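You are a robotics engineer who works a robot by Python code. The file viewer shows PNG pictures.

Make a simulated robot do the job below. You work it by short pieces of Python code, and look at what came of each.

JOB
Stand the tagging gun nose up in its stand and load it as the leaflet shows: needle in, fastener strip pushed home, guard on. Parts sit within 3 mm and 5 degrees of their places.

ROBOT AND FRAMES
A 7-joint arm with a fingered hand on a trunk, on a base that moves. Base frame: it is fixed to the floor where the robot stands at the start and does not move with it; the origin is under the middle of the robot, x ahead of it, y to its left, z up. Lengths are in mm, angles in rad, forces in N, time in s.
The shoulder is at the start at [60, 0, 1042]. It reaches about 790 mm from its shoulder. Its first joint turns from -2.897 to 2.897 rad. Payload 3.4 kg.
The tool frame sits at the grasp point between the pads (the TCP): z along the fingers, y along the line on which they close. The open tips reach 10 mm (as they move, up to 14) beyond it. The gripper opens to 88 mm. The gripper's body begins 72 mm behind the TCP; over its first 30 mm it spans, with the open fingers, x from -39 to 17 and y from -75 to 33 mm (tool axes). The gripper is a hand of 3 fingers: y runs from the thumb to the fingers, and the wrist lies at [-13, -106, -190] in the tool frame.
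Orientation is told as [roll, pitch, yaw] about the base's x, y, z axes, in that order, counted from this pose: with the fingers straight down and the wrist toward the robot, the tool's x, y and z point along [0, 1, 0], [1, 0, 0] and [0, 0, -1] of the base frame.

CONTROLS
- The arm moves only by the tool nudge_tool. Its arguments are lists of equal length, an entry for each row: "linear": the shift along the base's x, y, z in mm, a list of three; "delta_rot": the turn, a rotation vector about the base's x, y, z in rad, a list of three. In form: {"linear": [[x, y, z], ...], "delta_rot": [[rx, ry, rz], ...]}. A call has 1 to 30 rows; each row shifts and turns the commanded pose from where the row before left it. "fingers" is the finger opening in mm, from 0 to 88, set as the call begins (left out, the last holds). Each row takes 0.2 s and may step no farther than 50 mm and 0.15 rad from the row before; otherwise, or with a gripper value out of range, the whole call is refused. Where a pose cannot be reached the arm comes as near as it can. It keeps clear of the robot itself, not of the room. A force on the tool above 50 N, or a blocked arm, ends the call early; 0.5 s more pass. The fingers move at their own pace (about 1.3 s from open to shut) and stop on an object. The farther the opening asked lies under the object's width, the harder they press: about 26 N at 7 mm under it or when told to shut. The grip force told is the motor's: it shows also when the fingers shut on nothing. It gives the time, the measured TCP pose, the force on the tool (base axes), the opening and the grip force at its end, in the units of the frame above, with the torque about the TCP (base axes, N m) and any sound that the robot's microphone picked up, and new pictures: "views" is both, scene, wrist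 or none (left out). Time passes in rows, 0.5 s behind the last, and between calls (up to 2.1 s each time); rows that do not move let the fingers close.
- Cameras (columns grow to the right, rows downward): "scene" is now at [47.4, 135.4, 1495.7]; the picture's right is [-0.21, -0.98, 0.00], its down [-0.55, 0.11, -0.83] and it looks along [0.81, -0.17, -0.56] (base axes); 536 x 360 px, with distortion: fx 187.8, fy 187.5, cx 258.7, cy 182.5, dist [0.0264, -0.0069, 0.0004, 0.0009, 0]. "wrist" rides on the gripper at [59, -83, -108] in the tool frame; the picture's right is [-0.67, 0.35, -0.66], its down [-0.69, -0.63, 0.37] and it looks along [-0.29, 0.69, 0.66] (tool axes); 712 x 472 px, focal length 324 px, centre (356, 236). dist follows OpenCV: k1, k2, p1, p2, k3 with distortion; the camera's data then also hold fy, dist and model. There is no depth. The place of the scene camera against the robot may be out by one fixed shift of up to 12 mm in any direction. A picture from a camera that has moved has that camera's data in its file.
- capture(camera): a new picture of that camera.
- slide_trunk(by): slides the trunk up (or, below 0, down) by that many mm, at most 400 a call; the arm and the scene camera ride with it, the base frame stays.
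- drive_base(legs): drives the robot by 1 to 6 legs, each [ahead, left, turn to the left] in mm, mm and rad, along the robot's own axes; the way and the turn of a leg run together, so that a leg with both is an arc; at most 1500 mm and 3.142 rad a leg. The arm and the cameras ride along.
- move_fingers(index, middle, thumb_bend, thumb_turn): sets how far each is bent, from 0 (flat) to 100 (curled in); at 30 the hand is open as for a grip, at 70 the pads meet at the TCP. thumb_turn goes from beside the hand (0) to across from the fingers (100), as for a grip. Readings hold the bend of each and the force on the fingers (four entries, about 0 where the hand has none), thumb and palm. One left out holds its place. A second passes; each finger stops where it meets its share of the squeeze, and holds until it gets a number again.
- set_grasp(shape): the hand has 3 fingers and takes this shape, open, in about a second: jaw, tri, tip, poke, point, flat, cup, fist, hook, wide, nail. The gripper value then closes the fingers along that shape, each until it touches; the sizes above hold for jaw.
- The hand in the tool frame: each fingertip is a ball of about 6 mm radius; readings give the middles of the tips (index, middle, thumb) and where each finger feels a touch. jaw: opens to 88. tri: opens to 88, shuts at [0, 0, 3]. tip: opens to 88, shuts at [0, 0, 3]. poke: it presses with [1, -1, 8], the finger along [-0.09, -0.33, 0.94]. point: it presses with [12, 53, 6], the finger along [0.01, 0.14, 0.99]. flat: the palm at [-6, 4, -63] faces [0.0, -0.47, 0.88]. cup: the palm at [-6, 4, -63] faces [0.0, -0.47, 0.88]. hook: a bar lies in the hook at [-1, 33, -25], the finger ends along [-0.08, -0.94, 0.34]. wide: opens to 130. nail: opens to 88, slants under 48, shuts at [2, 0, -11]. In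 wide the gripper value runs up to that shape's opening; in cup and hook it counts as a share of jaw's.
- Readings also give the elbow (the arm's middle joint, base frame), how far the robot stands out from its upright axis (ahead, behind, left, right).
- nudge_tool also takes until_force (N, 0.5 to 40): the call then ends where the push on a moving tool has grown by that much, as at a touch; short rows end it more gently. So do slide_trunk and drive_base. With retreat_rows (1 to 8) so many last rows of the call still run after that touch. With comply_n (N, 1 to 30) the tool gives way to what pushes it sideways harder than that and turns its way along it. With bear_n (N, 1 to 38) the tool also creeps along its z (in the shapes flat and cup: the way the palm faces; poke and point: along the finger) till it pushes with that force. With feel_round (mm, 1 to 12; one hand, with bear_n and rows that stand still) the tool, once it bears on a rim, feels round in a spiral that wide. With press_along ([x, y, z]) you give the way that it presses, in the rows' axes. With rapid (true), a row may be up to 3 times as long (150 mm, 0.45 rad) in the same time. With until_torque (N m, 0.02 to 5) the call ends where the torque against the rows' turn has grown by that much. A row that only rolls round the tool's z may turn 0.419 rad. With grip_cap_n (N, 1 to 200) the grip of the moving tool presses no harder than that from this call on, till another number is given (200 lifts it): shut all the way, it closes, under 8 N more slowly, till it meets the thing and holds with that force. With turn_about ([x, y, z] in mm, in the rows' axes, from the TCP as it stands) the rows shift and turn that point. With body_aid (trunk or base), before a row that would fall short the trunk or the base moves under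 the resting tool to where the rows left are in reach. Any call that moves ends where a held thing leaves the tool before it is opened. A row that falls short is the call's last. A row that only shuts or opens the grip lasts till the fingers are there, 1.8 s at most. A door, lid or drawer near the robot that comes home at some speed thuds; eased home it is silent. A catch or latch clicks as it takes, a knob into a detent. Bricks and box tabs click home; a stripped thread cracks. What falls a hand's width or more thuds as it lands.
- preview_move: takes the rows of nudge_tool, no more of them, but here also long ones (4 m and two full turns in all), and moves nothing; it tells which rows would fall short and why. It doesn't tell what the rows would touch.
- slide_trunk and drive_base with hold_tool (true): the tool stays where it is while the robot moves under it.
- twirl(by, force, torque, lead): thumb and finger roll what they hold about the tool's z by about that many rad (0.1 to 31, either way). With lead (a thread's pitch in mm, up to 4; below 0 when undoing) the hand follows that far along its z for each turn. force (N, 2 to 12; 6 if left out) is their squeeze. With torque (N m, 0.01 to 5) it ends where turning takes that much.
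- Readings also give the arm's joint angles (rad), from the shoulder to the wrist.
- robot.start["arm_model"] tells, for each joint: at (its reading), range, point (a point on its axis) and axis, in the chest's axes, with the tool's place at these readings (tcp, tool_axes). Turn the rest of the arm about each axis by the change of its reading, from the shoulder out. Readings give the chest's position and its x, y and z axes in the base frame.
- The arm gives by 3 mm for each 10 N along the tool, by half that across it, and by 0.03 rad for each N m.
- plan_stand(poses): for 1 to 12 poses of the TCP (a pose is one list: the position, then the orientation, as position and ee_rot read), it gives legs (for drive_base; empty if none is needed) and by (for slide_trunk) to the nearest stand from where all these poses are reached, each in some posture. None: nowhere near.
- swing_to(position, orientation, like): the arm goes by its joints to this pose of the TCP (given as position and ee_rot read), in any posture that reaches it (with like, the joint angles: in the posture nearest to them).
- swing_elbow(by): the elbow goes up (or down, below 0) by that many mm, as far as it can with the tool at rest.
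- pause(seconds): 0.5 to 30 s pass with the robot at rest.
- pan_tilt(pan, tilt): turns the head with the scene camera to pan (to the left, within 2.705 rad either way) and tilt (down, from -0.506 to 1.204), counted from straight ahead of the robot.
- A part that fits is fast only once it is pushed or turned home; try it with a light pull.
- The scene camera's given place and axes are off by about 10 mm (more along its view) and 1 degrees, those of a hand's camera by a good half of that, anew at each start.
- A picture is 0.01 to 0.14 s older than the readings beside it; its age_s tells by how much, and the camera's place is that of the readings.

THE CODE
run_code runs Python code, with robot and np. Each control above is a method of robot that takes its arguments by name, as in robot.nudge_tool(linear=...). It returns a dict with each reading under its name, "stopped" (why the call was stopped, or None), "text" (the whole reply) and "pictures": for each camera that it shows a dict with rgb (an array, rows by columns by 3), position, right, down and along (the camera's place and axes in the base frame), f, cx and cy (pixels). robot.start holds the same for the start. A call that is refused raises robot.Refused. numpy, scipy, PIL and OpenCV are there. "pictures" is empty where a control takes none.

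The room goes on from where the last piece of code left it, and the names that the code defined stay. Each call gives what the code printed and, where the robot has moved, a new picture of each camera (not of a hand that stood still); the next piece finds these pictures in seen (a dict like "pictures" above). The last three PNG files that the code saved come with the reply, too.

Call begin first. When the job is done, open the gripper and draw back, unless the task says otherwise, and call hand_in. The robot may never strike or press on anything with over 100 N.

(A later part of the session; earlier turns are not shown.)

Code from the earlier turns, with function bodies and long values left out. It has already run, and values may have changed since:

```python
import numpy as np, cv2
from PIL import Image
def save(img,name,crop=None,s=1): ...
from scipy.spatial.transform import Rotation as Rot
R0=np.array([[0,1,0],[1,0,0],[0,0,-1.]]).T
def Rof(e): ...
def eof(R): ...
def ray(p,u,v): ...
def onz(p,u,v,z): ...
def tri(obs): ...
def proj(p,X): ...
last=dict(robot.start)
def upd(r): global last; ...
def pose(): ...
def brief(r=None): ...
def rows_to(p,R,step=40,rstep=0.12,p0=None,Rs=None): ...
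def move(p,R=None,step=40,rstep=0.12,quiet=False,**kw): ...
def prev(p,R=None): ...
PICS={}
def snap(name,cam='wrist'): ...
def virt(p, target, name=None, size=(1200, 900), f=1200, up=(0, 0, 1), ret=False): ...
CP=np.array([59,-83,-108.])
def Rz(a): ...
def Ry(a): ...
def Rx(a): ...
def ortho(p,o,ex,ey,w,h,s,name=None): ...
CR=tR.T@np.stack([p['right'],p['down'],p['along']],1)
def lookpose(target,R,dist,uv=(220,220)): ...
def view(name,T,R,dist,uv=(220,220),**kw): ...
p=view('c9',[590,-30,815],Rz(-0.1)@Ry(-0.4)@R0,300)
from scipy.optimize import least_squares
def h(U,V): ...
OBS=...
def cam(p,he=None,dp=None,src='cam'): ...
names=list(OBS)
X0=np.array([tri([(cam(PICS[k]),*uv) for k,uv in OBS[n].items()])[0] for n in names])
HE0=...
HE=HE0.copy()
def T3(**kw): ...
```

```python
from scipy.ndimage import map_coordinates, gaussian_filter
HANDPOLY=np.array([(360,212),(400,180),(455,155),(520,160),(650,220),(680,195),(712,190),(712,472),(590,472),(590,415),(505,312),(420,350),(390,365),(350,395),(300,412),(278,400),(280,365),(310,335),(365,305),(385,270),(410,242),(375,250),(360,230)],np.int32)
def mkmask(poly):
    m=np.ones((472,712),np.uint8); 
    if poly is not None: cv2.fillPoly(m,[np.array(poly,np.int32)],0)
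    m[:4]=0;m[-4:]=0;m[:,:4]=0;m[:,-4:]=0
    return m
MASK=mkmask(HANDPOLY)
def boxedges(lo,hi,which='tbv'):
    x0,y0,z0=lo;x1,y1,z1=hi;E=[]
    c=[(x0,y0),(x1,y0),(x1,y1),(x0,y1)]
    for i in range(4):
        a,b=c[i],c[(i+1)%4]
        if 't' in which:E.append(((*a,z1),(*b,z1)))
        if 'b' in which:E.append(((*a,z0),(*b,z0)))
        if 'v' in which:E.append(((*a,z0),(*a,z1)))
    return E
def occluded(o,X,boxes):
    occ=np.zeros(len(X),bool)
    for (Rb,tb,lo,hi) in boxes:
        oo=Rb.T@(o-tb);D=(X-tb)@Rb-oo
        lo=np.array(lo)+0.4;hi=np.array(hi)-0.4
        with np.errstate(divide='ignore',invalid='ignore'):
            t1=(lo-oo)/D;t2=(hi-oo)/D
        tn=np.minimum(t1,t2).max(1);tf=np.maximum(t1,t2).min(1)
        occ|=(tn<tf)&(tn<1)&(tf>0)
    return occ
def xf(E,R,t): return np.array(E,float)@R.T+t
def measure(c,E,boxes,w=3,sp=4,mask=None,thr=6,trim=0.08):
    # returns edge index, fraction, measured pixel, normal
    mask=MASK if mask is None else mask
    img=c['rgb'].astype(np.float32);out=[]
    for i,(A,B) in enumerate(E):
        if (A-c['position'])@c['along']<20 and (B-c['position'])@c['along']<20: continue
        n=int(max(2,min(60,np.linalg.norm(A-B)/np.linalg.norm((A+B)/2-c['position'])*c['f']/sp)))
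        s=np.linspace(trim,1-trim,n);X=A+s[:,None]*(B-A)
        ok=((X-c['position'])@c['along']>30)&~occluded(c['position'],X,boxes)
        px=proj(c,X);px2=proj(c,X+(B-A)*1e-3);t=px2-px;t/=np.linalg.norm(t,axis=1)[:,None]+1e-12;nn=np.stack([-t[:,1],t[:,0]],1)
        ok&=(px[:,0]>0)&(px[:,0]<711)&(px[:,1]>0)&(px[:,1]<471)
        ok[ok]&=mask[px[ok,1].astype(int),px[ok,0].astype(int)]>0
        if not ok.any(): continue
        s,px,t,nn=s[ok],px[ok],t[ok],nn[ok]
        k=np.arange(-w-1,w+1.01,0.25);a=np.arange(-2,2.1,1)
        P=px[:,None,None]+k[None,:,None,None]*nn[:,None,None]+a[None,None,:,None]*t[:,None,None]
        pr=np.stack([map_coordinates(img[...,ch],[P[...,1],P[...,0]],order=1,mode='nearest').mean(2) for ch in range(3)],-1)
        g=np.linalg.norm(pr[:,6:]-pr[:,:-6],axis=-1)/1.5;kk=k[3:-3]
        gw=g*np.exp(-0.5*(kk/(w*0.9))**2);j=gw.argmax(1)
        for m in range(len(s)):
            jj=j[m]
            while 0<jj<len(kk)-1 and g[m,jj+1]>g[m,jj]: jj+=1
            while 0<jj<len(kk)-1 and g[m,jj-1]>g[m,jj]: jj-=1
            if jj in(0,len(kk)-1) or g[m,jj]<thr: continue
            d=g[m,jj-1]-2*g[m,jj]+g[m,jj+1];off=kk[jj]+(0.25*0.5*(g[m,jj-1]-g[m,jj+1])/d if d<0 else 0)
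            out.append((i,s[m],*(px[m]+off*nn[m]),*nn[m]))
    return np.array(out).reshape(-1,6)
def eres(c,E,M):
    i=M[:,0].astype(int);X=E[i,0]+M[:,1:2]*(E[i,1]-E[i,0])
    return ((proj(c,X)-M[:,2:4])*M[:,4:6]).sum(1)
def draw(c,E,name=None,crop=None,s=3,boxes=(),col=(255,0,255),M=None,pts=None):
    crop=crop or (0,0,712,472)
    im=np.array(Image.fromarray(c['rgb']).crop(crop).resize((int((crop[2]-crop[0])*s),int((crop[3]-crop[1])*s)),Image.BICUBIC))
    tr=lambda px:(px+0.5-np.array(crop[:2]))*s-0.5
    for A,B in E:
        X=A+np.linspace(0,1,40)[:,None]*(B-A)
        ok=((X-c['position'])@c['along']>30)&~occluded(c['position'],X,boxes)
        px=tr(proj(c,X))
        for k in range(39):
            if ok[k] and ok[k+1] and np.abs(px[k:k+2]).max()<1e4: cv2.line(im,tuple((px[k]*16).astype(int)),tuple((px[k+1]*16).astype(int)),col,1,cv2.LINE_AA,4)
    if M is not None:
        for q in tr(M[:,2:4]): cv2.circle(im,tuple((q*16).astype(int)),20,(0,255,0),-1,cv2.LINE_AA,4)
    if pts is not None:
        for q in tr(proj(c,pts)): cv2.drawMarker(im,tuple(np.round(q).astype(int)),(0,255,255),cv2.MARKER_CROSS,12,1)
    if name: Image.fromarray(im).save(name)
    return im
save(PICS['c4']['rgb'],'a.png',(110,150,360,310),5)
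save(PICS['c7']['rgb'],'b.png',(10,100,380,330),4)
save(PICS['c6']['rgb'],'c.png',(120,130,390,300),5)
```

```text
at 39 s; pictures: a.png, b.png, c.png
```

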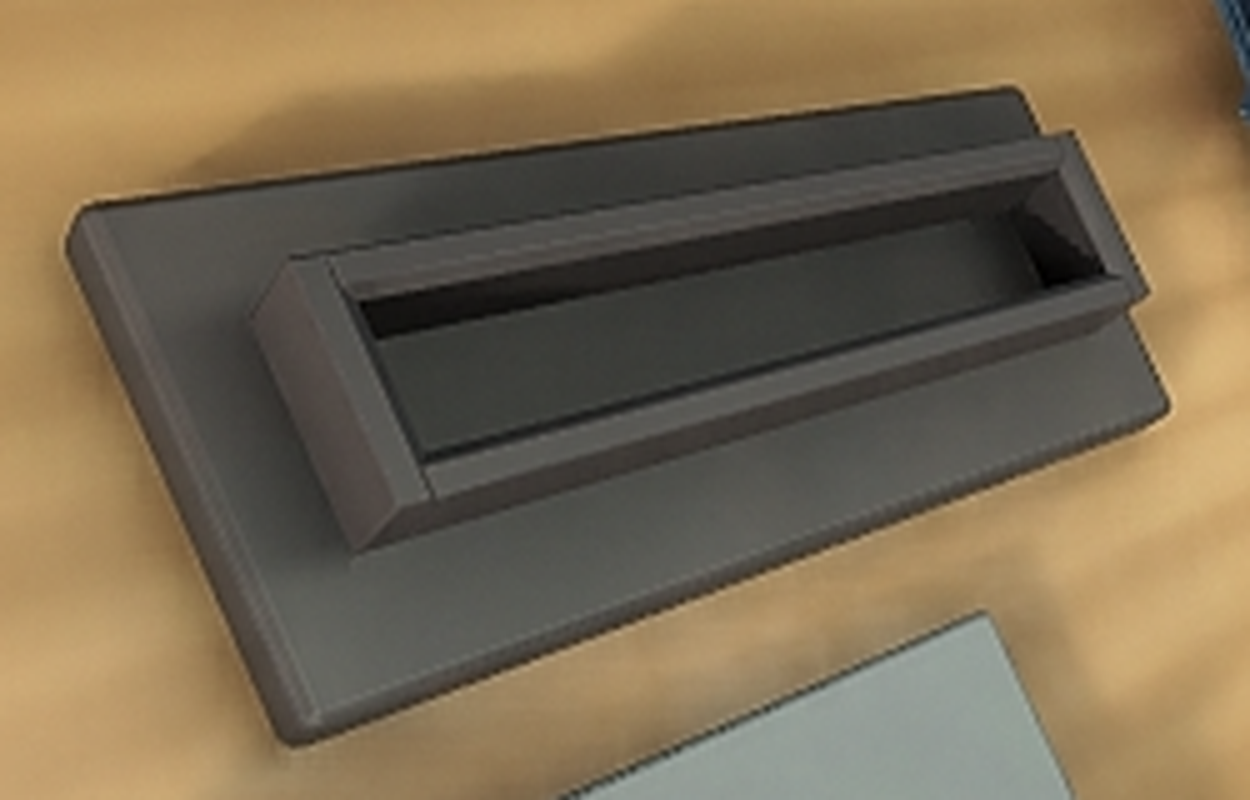

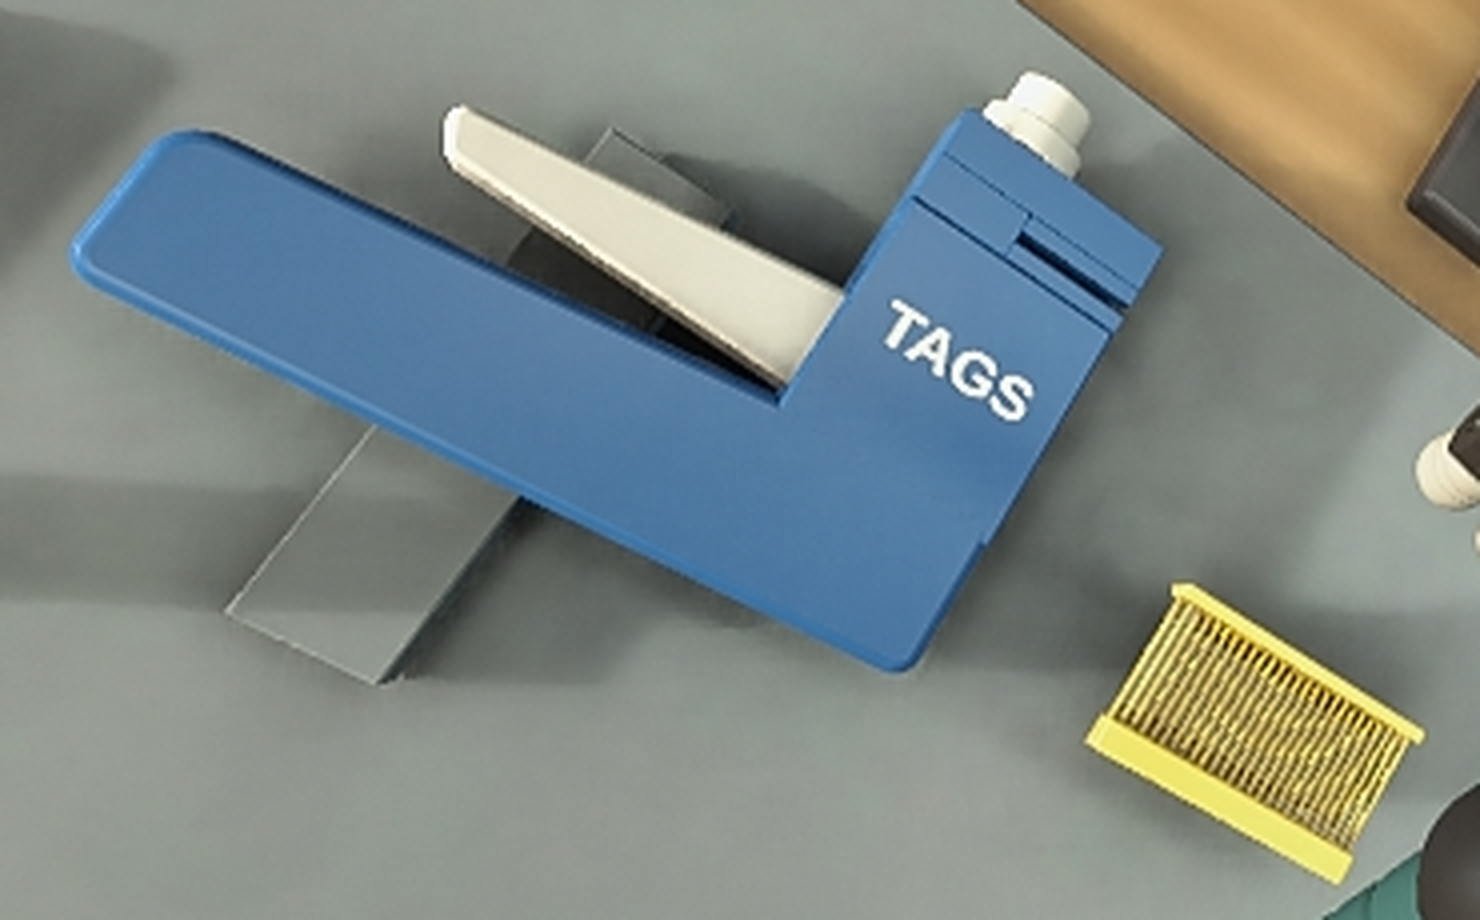

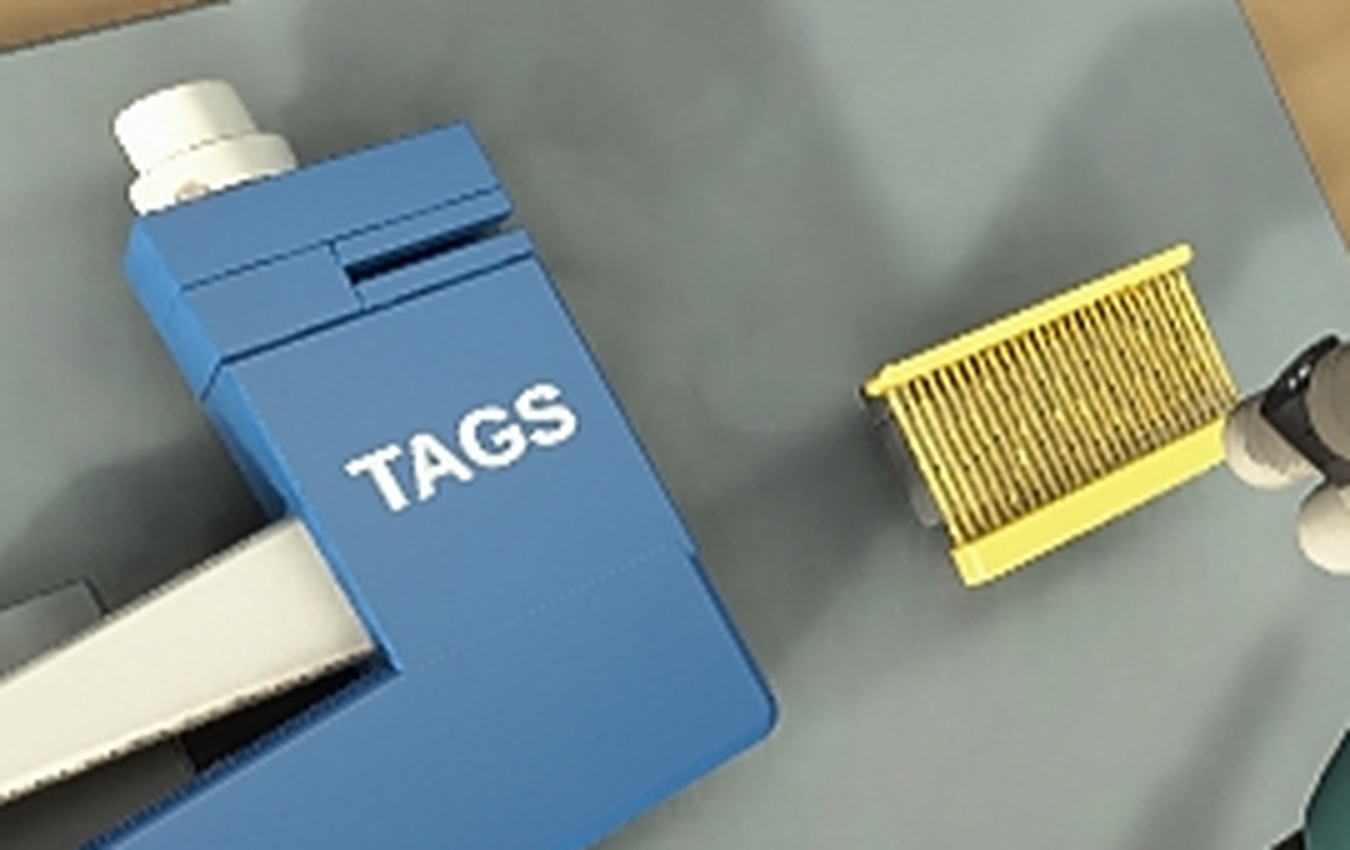

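```python
def RV(v): return Rot.from_rotvec(v).as_matrix()
GL0=np.array([[0,-1,0],[0,0,-1],[1,0,0.]]).T  # gun lying: xg,yg,zg columns
P=dict(mx=701.3,my=131.8,mz=803,myaw=-0.107,mL=399,mW=280,
 dx=914.7,dy=190,dz=801,dyaw=-0.107,
 sx=723,sy=-246,syaw=-0.09,sL=180,sW=80,sh=11,rL=152,rW=36,rz=830,pL=139,pW=23,pz=827,
 gx=540,gy=-93.5,gz=816.5,ga=0,gb=0,gc=0,gL=136,gt=21,gH=101,gw=45,hh=39,hj=34,slz=86.5,slw=3,sll=25,
 bx=506.5,by=-5.5,byaw=-0.1,bL=100,bW=24,bz=815.5,
 tx=558.5,ty=-163.5,tz=831,tyaw=-0.1,tL=62,tW=37,tb=2.7,th=9,pb=6.3,ph=6.3)
g0=Rz(-0.085)@Rx(0.09)@GL0
def gunmodel(P):
    t=P['gt']/2;H=P['gH'];w=P['gw'];L=P['gL']
    E=[e for e in boxedges((-w,-t,P['hj']+2),(0,t,H),'tv')]
    r=0.6
    for y in(-t+r,t-r):
        E+=[((-L+4,y,r),(-4,y,r)),((-L+r,y,4),(-L+r,y,P['hh']-4)),((-L+5,y,P['hh']),(-w-3,y,P['hj']))]
    a,b=P['slz']-P['slw']/2,P['slz']+P['slw']/2
    E+=[((-P['sll'],-t,a),(0,-t,a)),((-P['sll'],-t,b),(0,-t,b))]
    B=[((-w,-t,0),(0,t,H)),((-L+0.8,-t+0.8,0.8),(0,t-0.8,P['hj'])),((-112,-6,45),(-w,6,57)),((-42,-8,H),(-23,8,H+14))]
    return E,B
def stripmodel(P):
    L=P['tL']/2;W=P['tW']/2
    # x along strip (to the right), y from paddle (-) to T bar (+)
    b1=((-L,W-P['tb'],-P['th']/2),(L,W,P['th']/2));b2=((-L,-W,-P['ph']/2),(L,-W+P['pb'],P['ph']/2))
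    E=[((-L,W,P['th']/2),(L,W,P['th']/2)),((-L,W,-P['th']/2),(L,W,-P['th']/2)),((-L,-W,P['ph']/2),(L,-W,P['ph']/2)),((-L,-W,-P['ph']/2),(L,-W,-P['ph']/2)),((-L,-W+P['pb'],P['ph']/2),(L,-W+P['pb'],P['ph']/2))]
    for x in(-L,L): E+=[((x,-W,z),(x,-W+P['pb'],z)) for z in(-P['ph']/2,P['ph']/2)]+[((x,-W+P['pb'],0),(x,W-P['tb'],0))]
    return E,[b1,b2,((-L,-W,-0.9),(L,W,0.9))]
RS0=Rz(-np.pi/2)
def world(P):
    E=[];B=[]
    def add(e,b,R,t):
        t=np.array(t,float)
        if e: E.append(xf(e,R,t))
        B.extend([(R,t,lo,hi) for lo,hi in b])
    L,W=P['mL'],P['mW']
    add([((0,0,0),(0,-L,0)),((0,0,0),(-W,0,0)),((0,-L,0),(-W,-L,0))],[],Rz(P['myaw']),(P['mx'],P['my'],P['mz']))
    add([((0,0,0),(0,-500,0)),((0,0,0),(-400,0,0))],[],Rz(P['dyaw']),(P['dx'],P['dy'],P['dz']))
    z0=P['dz']
    base=((-P['sL']/2,-P['sW']/2,z0),(P['sL']/2,P['sW']/2,z0+P['sh']));rim=((-P['rL']/2,-P['rW']/2,z0+P['sh']),(P['rL']/2,P['rW']/2,P['rz']))
    e=boxedges(*base,'b')+boxedges(*rim,'t')+boxedges(*base,'t')
    add(e,[base,rim],Rz(P['syaw'])@RS0,(P['sx'],P['sy'],0))
    add(*gunmodel(P),RV([P['ga'],P['gb'],P['gc']])@g0,(P['gx'],P['gy'],P['gz']))
    blk=((0,-P['bW']/2,P['mz']),(P['bL'],P['bW']/2,P['bz']))
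    add(boxedges(*blk,'t'),[blk],Rz(P['byaw']),(P['bx'],P['by'],0))
    add(*stripmodel(P),Rz(P['tyaw'])@RS0,(P['tx'],P['ty'],P['tz']))
    return np.concatenate(E),B
E,B=world(P)
draw(cam(PICS['c7']),E,'a.png',(0,60,480,360),3,B)
draw(cam(PICS['c3']),E,'b.png',(60,0,420,360),3,B)
_=draw(cam(PICS['c4']),E,'c.png',(0,130,400,472),3,B)
```

```text
at 39 s; pictures: a.png, b.png, c.png
```

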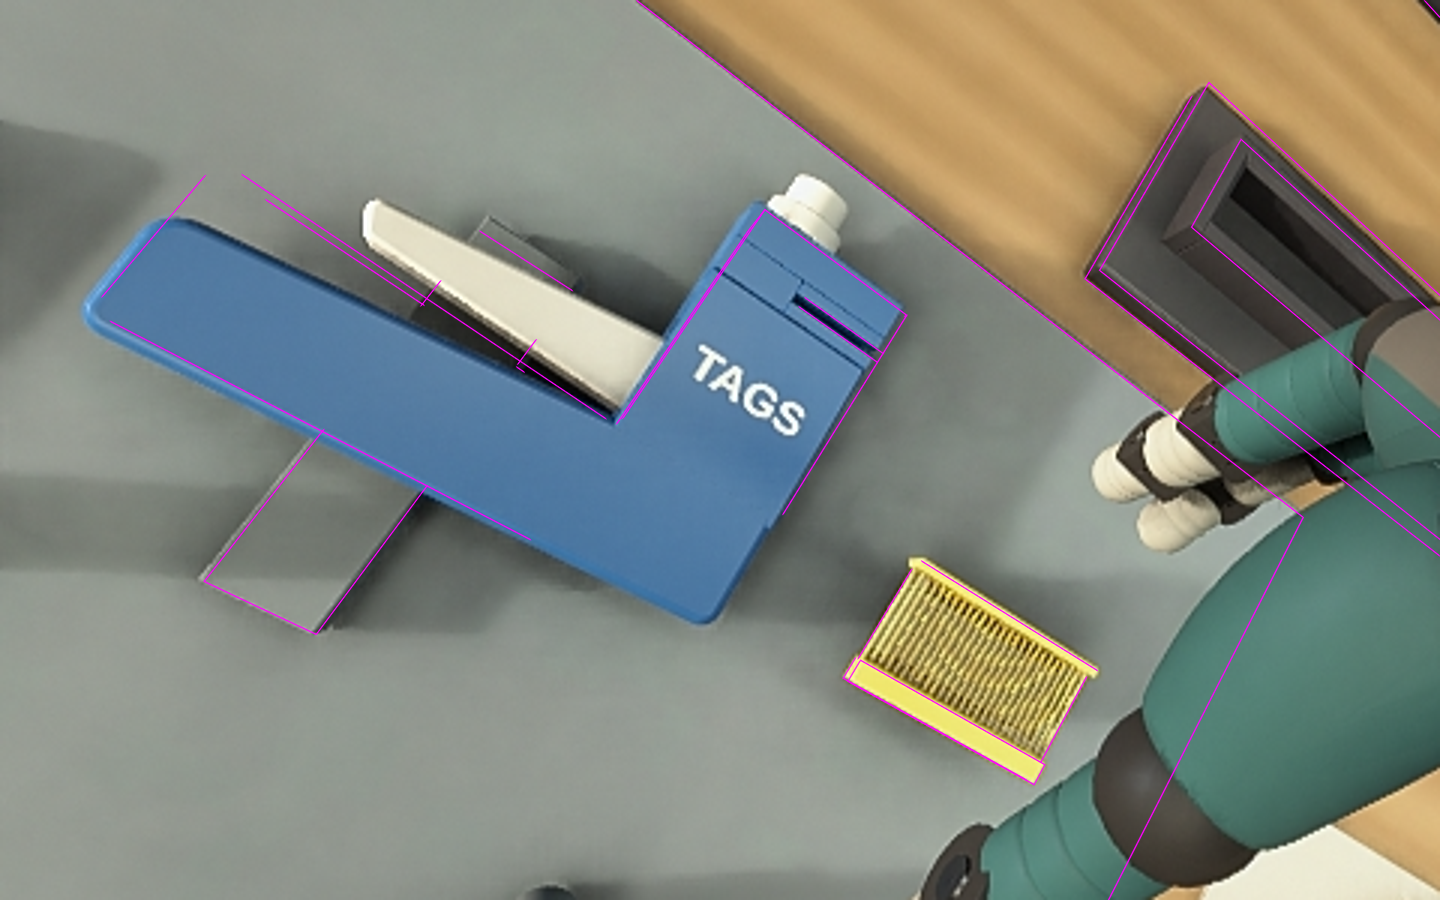

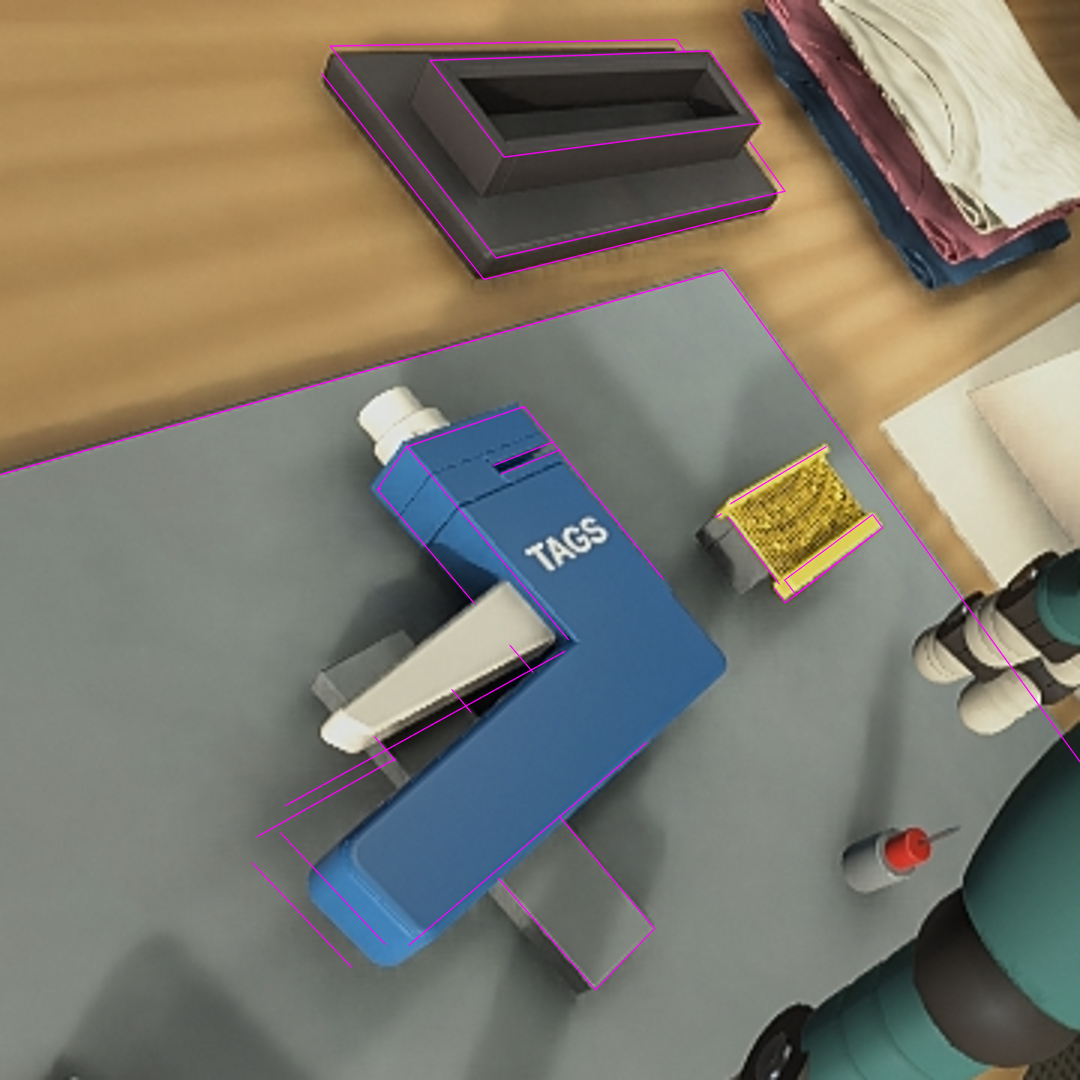

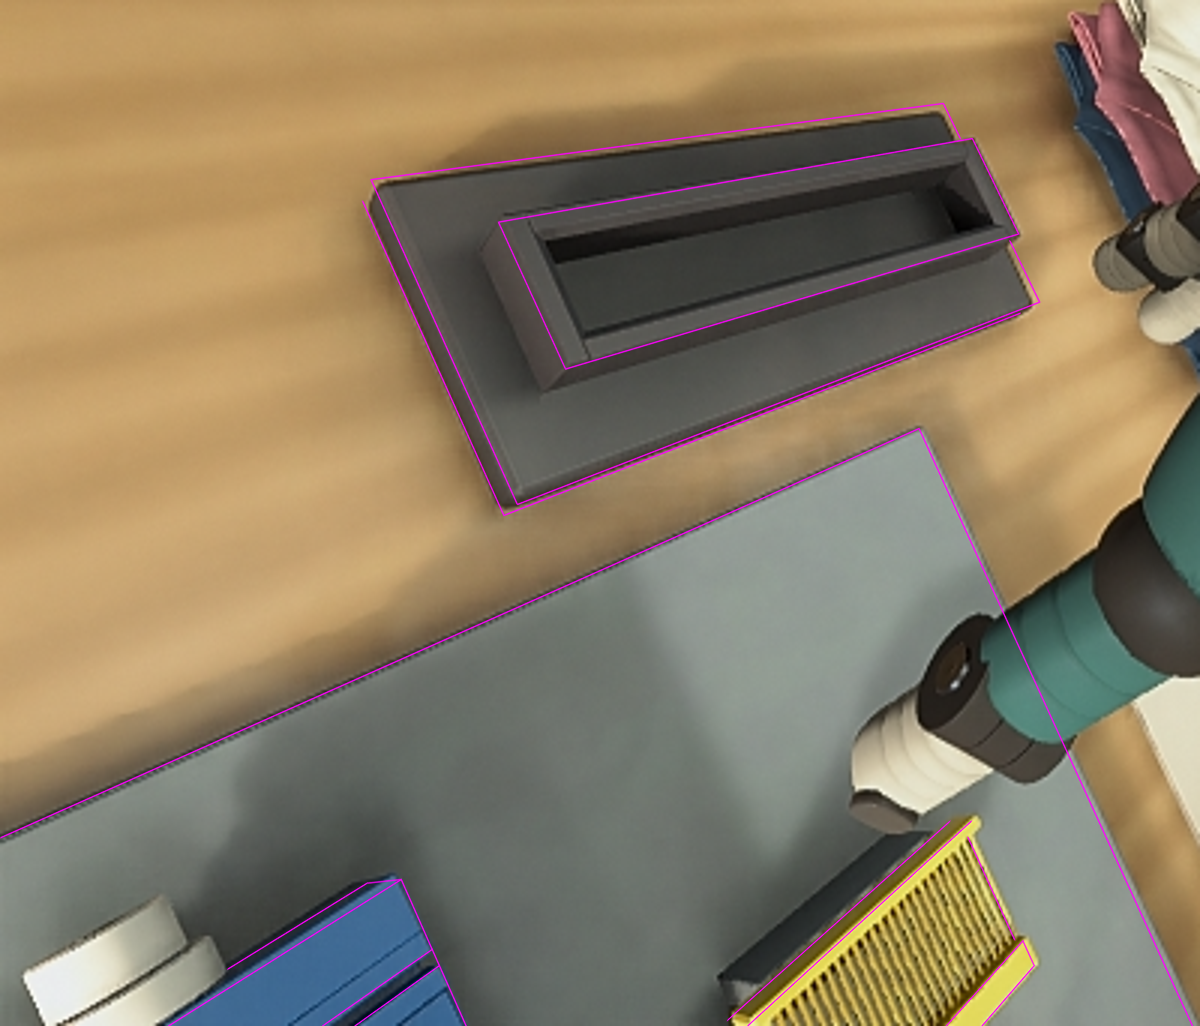

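```python
P.update(hh=26,hj=32,gL=137,sL=178,sW=77,sh=10)
def gunmodel(P):
    t=P['gt']/2;H=P['gH'];w=P['gw'];L=P['gL']
    E=[e for e in boxedges((-w,-t,P['hj']+2),(0,t,H),'tv')]
    r=0.6
    for y in(-t+r,t-r):
        E+=[((-L+4,y,r),(-4,y,r)),((-L+r,y,4),(-L+r,y,P['hh']-4))]
    E+=[((-L+5,-t+r,P['hh']),(-w-3,-t+r,P['hj']))]
    a,b=P['slz']-P['slw']/2,P['slz']+P['slw']/2
    E+=[((-P['sll'],-t,a),(0,-t,a)),((-P['sll'],-t,b),(0,-t,b))]
    B=[((-w,-t,P['hj']),(0,t,H)),((-L+0.8,-t+0.8,0.8),(-0.8,t-0.8,P['hh'])),((-90,-t+0.8,0.8),(-0.8,t-0.8,P['hj']-2)),((-112,-6,36),(-w,6,55)),((-42,-8,H),(-23,8,H+14))]
    return E,B
_world=world
def world(P):
    E,B=_world(P)
    e=boxedges((-P['pL']/2,-P['pW']/2,0),(P['pL']/2,P['pW']/2,P['pz']),'t')
    R=Rz(P['syaw'])@RS0;t=np.array([P['sx'],P['sy'],0])
    return np.concatenate([E,xf(e,R,t)]),B
from scipy.sparse import lil_matrix
def fitall(P,keys,pics,he,w,dps=None,src='cam',sig=(0.4,0.0012),fixhe=False,verbose=True):
    dps=dps or {k:np.zeros(6) for k in pics}
    E,B=world(P)
    B2=[b for i,b in enumerate(B) if i!=1]
    Ms={}
    for k in pics:
        c=cam(PICS[k],he,dps[k],src)
        Ms[k]=np.concatenate([measure(c,E[:-4],B,w),measure(c,E[-4:],B2,w)+[len(E)-4,0,0,0,0,0]])
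    nh=len(he)
    x0=np.r_[[P[k] for k in keys],he,np.concatenate([dps[k] for k in pics])]
    def unpack(x):
        Q=dict(P);Q.update(zip(keys,x[:len(keys)]));return Q,x[len(keys):len(keys)+nh],{k:x[len(keys)+nh+6*i:len(keys)+nh+6*i+6] for i,k in enumerate(pics)}
    def res(x):
        Q,he_,dp=unpack(x);E,_=world(Q)
        r=np.concatenate([eres(cam(PICS[k],he_,dp[k],src),E,Ms[k]) for k in pics])
        r=np.sign(r)*np.sqrt(0.25*np.log1p(r*r/0.25))
        pr=np.concatenate([np.r_[dp[k][:3]/sig[0],dp[k][3:]/sig[1]] for k in pics])
        return np.r_[r/0.8,pr,(x[:len(keys)]-x0[:len(keys)])*0.1,(he_-he)*(1e4 if fixhe else 0)]
    s=least_squares(res,x0,x_scale='jac',max_nfev=12)
    Q,he2,dp=unpack(s.x);E,_=world(Q)
    r=np.concatenate([eres(cam(PICS[k],he2,dp[k],src),E,Ms[k]) for k in pics])
    cov=np.linalg.pinv(s.jac.T@s.jac)
    if verbose: print('n',len(r),'mad',np.median(np.abs(r)).round(3),'cost',round(s.cost,1),'he',he2[:3],he2[3:6]*57.3,he2[6:],'sd',np.sqrt(np.diag(cov))[len(keys):len(keys)+3])
    return Q,he2,dp
import time
pics=['c%d'%i for i in range(10)]
keys=[k for k in P if k not in('mW','sll','tb')]
t0=time.time();dps=None;he=HE.copy()
for w in(4,3,2,2):
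    P,he,dps=fitall(P,keys,pics,he,w,dps)
print(time.time()-t0)
print({k:round(float(v),3) for k,v in P.items()})
for k in pics: print(k,dps[k][:3],dps[k][3:]*1000)
E,B=world(P)
draw(cam(PICS['c7'],he,dps['c7']),E,'a.png',(0,60,480,360),3,B)
draw(cam(PICS['c3'],he,dps['c3']),E,'b.png',(60,0,420,360),3,B)
_=draw(cam(PICS['c9'],he,dps['c9']),E,'c.png',(60,100,440,440),3,B)
```

```text
n 5023 mad 0.181 cost 630.5 he [-1.517  4.661 -9.022] [-0.058 -0.313 -0.103] [] sd [0.47  0.356 0.562]
n 5134 mad 0.158 cost 466.9 he [-1.386  4.635 -8.966] [-0.072 -0.324 -0.067] [] sd [0.467 0.349 0.55 ]
n 5123 mad 0.147 cost 358.9 he [-1.394  4.636 -8.901] [-0.079 -0.329 -0.06 ] [] sd [0.466 0.347 0.551]
n 5120 mad 0.145 cost 343.2 he [-1.393  4.635 -8.882] [-0.083 -0.331 -0.056] [] sd [0.466 0.347 0.551]
17.45645260810852
{'mx': 700.796, 'my': 132.508, 'mz': 805.622, 'myaw': -0.109, 'mL': 398.322, 'mW': 280.0, 'dx': 912.692, 'dy': 189.644, 'dz': 799.698, 'dyaw': -0.104, 'sx': 721.935, 'sy': -245.207, 'syaw': -0.103, 'sL': 178.807, 'sW': 78.283, 'sh': 11.849, 'rL': 150.18, 'rW': 36.825, 'rz': 832.191, 'pL': 136.797, 'pW': 23.555, 'pz': 830.22, 'gx': 540.227, 'gy': -92.948, 'gz': 816.371, 'ga': 0.057, 'gb': -0.018, 'gc': 0.018, 'gL': 135.585, 'gt': 20.343, 'gH': 102.11, 'gw': 45.283, 'hh': 27.057, 'hj': 33.948, 'slz': 86.353, 'slw': 2.664, 'sll': 25.0, 'bx': 506.324, 'by': -4.202, 'byaw': -0.113, 'bL': 99.206, 'bW': 24.645, 'bz': 815.306, 'tx': 558.47, 'ty': -163.691, 'tz': 831.176, 'tyaw': -0.109, 'tL': 61.476, 'tW': 37.433, 'tb': 2.7, 'th': 9.518, 'pb': 6.647, 'ph': 7.152}
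c0 [ 0.138 -0.016 -0.743] [-0.859  1.193  0.017]
c1 [-0.563 -0.463  0.181] [ 0.021 -0.122  0.117]
c2 [ 0.344 -0.362  0.386] [-0.657 -0.745 -0.675]
c3 [-0.031  0.522 -0.134] [ 0.981 -0.095 -0.405]
c4 [ 0.081  0.041 -0.18 ] [0.879 1.108 0.679]
c5 [-0.182 -0.571  0.337] [-0.2   -1.484 -1.851]
c6 [0.348 0.289 0.012] [ 0.178 -0.599  0.044]
c7 [ 0.007 -0.078 -0.677] [0.374 0.693 0.914]
c8 [0.071 0.24  0.563] [-0.103 -0.166  0.496]
c9 [-0.213  0.398  0.257] [ 0.961 -1.595  0.929]
at 39 s; pictures: a.png, b.png, c.png
```

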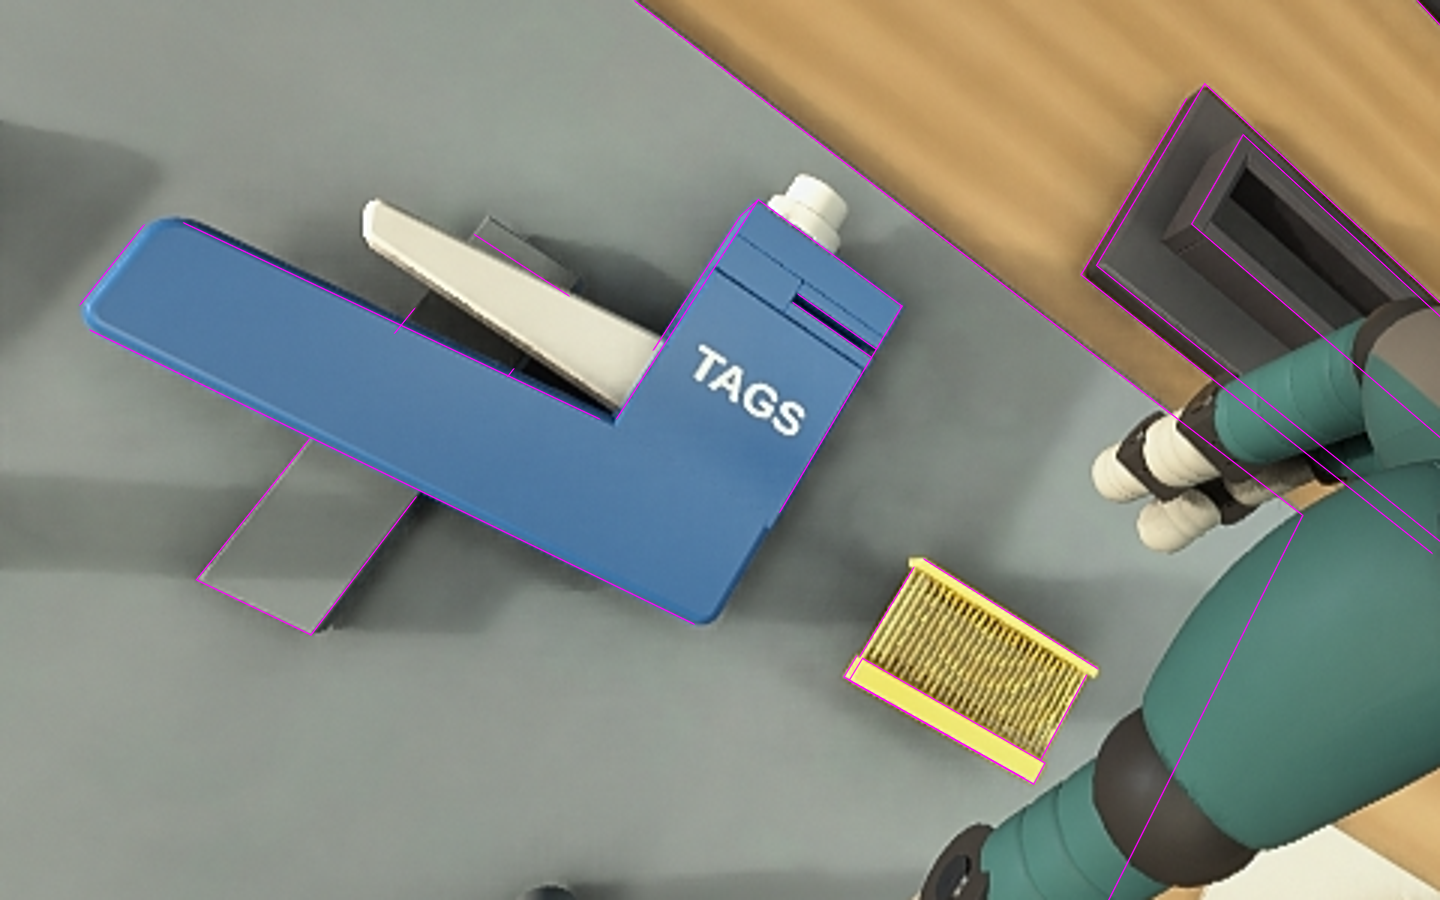

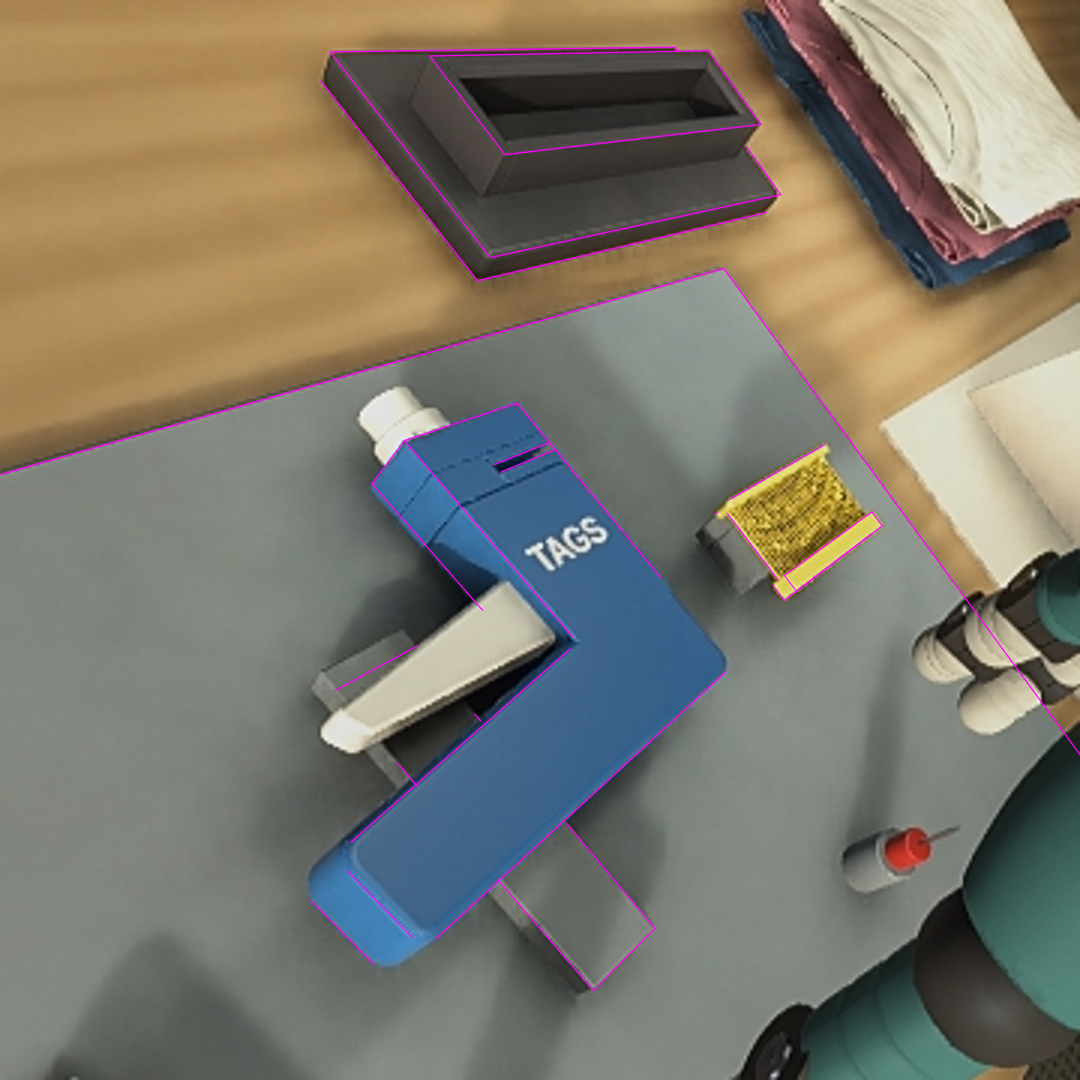

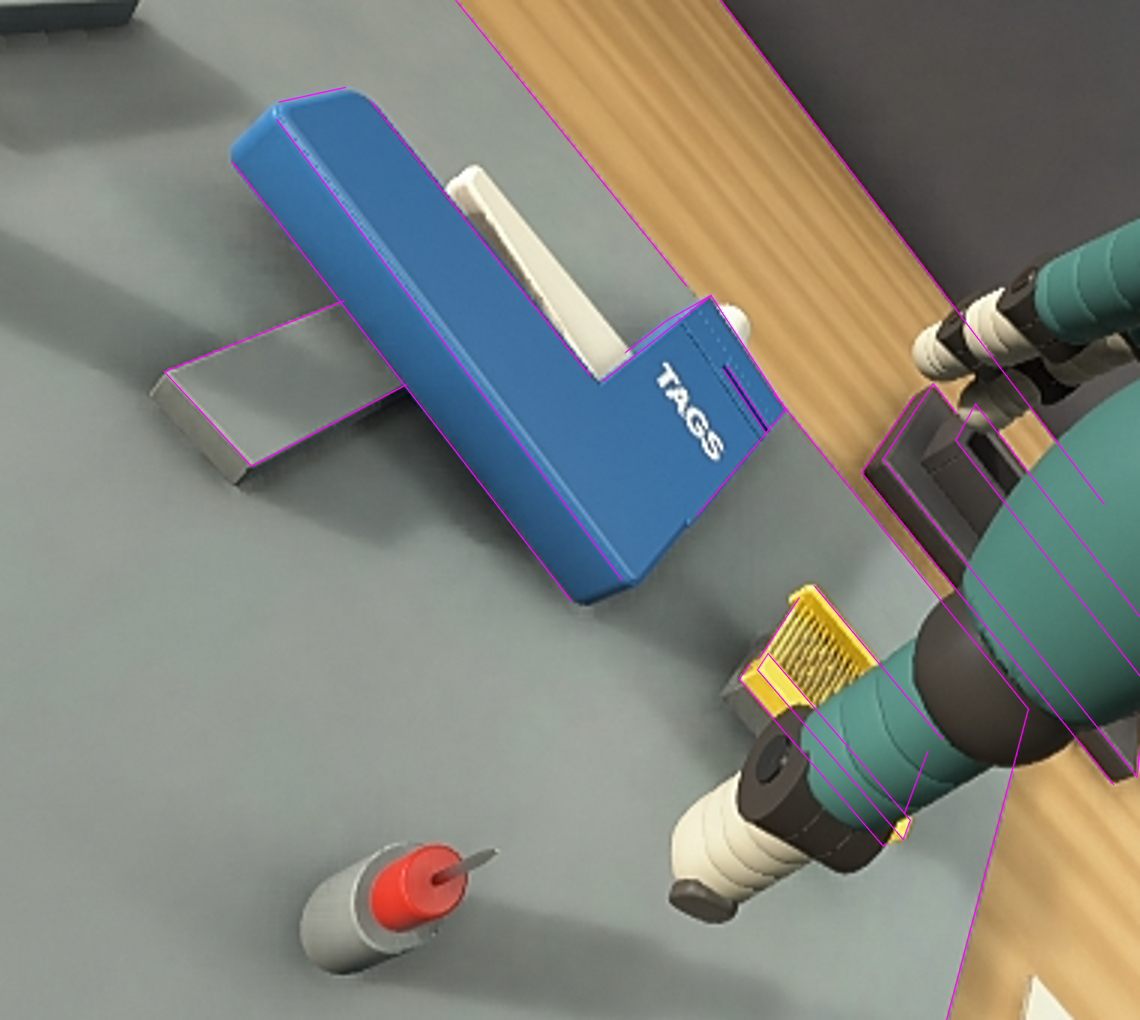

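```python
HE=he.copy();DPS=dps
P2,he7,d7=fitall(P,keys,pics,np.r_[he,0],2,dps)
print({k:round(float(P2[k]),2) for k in ('mz','dz','rz','gL','gt','sx','sy','tx','ty','tz')})
move([520,-40,1000],Rz(-0.3)@R0)
print(last['joint angles'],last['elbow'])
def grip(w,n=5,**kw):
    r=upd(robot.nudge_tool(linear=[[0,0,0]]*n,delta_rot=[[0,0,0]]*n,fingers=w,**kw));return r
TIPS={}
ims=[]
for w in(70,60,45,37,20,10):
    r=grip(w,3);print(w,r['gripper_width'],r['fingertips'],r['bend']);TIPS[('jaw',w)]=r['fingertips']
    if w in(45,37,10): ims.append(snap('jaw%d'%w)['rgb'])
Image.fromarray(np.hstack([cv2.resize(i[140:420,240:520],None,fx=2,fy=2,interpolation=cv2.INTER_CUBIC) for i in ims])).save('a.png')
```

```text
n 5119 mad 0.145 cost 342.1 he [-1.379  4.615 -8.811] [-0.087 -0.332 -0.06 ] [-0.] sd [0.47  0.353 0.588]
{'mz': 805.58, 'dz': 799.65, 'rz': 832.16, 'gL': 135.6, 'gt': 20.34, 'sx': 721.98, 'sy': -245.27, 'tx': 558.46, 'ty': -163.71, 'tz': 831.16}
t 40.8 pos [518.7, -40.0, 1001.9] rot [0.0, 0.005, -0.302] F [-0.6, 1.0, -0.1] M [0.01, -0.02, 0.01] w 87.6 g 0.1 stop None
[2.194, 0.412, 2.258, 2.271, -0.874, 0.667, 0.89] [122.2, -83.7, 1284.8]
70 70.2 [[4.2, 41.2, 2.9], [-8.6, 41.4, 3.0], [0.9, -41.9, 1.4]] [38.0, 38.0, 38.0, 98.0]
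60 59.5 [[4.5, 35.4, 4.1], [-8.7, 36.5, 2.2], [-0.1, -35.9, 2.1]] [42.0, 43.0, 44.0, 99.0]
45 44.2 [[5.2, 28.7, 3.3], [-8.6, 28.5, 2.8], [-0.4, -29.5, 2.3]] [50.0, 49.0, 50.0, 100.0]
37 33.9 [[4.5, 24.0, 4.0], [-8.8, 23.4, 3.2], [0.3, -25.2, 2.4]] [53.0, 53.0, 55.0, 100.0]
20 22.1 [[5.2, 16.3, 3.8], [-8.7, 15.5, 2.4], [-0.3, -15.5, 2.2]] [62.0, 61.0, 60.0, 100.0]
10 8.0 [[4.6, 9.7, 3.1], [-9.3, 11.3, 2.6], [0.5, -11.4, 2.7]] [66.0, 65.0, 67.0, 100.0]
at 49 s; pictures: scene, wrist, a.png
```

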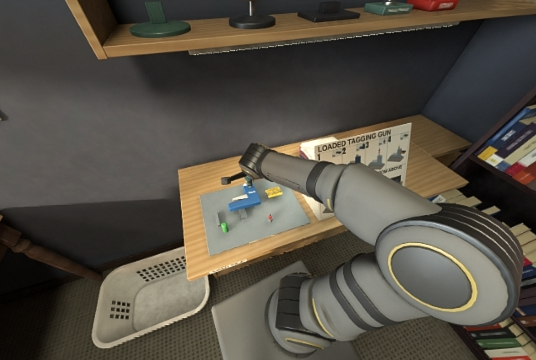

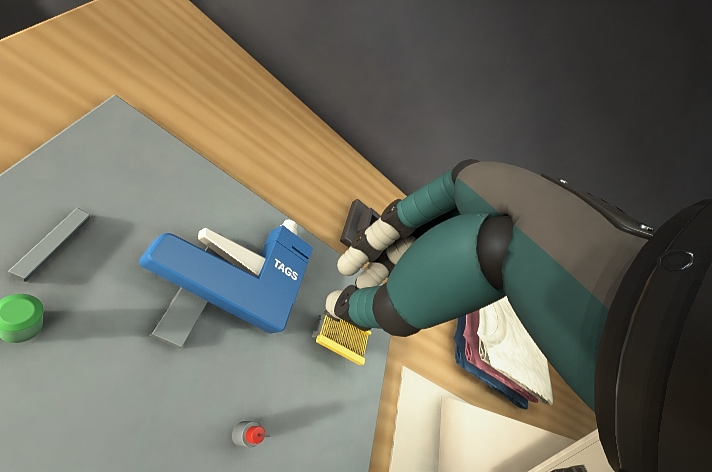

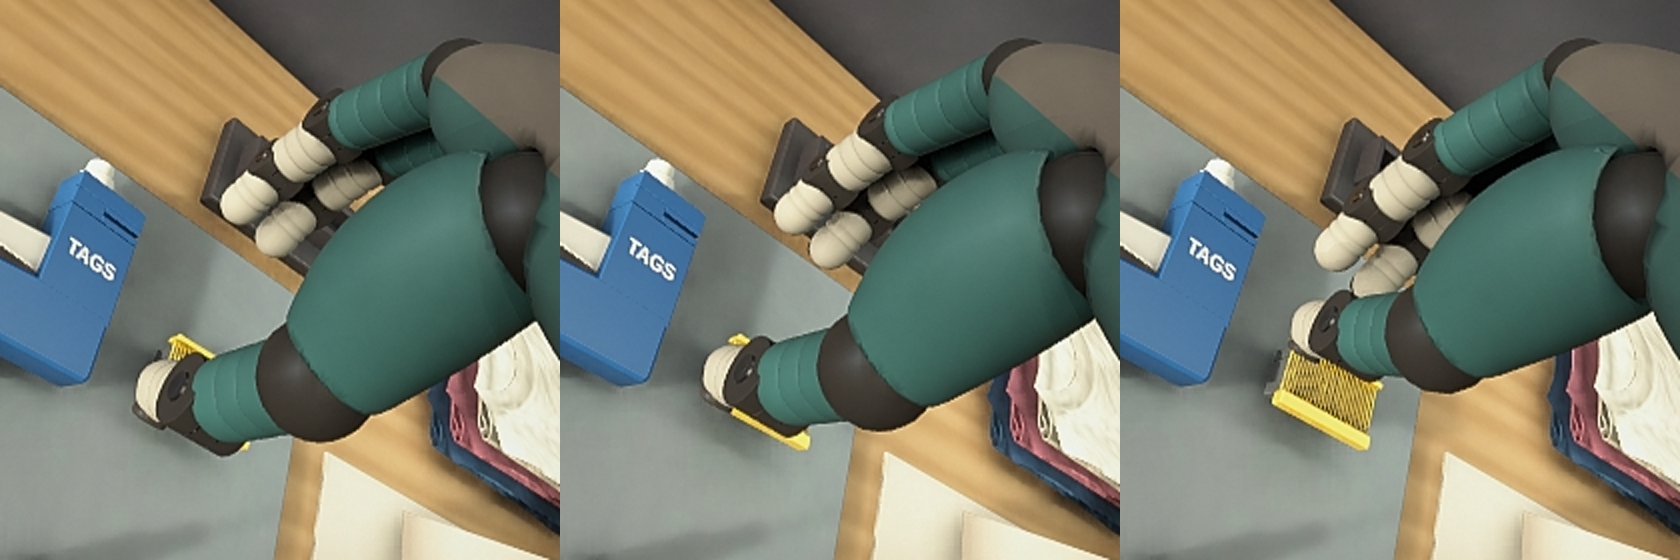

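```python
def tcam(p,he=None):
    # camera in the tool frame
    he=HE if he is None else he
    o=CPm0+CR0@he[:3];Rc=CR0@RV(he[3:6])
    return dict(rgb=p['rgb'],position=o,right=Rc[:,0],down=Rc[:,1],along=Rc[:,2],f=p['f'],cx=p['cx']-0.5,cy=p['cy']-0.5)
ks=[k for k in PICS if 'tR' in PICS[k] and not k.startswith('jaw')]
CPm0=np.mean([PICS[k]['tR'].T@(PICS[k]['position']-PICS[k]['tp']) for k in ks],0)
CR0=Rot.from_matrix([PICS[k]['tR'].T@np.stack([PICS[k]['right'],PICS[k]['down'],PICS[k]['along']],1) for k in ks]).mean().as_matrix()
print(CPm0,CR0,np.std([PICS[k]['tR'].T@(PICS[k]['position']-PICS[k]['tp']) for k in ks],0))
def circ(cn,r,n,N=24):
    n=np.array(n,float);n/=np.linalg.norm(n);a=np.cross(n,[0.3,0.5,0.8]);a/=np.linalg.norm(a);b=np.cross(n,a)
    t=np.linspace(0,2*np.pi,N+1);X=np.array(cn)+r*(np.cos(t)[:,None]*a+np.sin(t)[:,None]*b)
    return np.stack([X[:-1],X[1:]],1)
def tipsdraw(p,crop=(290,180,440,360),s=4,extra=None):
    c=tcam(p);E=np.concatenate([circ(t,6,np.array(t)-c['position']) for t in p['read']['fingertips']]+([extra] if extra is not None else []))
    return draw(c,E,None,crop,s)
ims=[tipsdraw(PICS['jaw45']),tipsdraw(PICS['jaw10'])]
r=upd(robot.set_grasp(shape='tip'));print(r['fingertips'],r['gripper_width'])
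for w in(37,10):
    r=grip(w,4);print(w,r['gripper_width'],r['fingertips'],r['bend'])
p=snap('tip10');ims.append(tipsdraw(p))
Image.fromarray(np.hstack(ims)).save('a.png')
```

```text
[  58.454  -83.378 -107.726] [[-0.67  -0.686 -0.285]
 [ 0.349 -0.629  0.695]
 [-0.656  0.366  0.661]] [0.91 0.83 0.54]
[[-0.1, 47.8, 2.5], [-7.0, -2.9, -36.7], [-0.3, -49.3, 2.2]] 77.6
37 37.8 [[0.7, 24.7, 3.6], [-8.7, -2.8, -40.3], [0.4, -23.8, 2.3]] [53.0, 93.0, 52.0, 100.0]
10 11.0 [[-0.2, 10.4, 2.9], [-7.5, -2.3, -38.9], [0.2, -12.2, 1.6]] [65.0, 93.0, 65.0, 100.0]
at 54 s; pictures: scene, wrist, a.png
```

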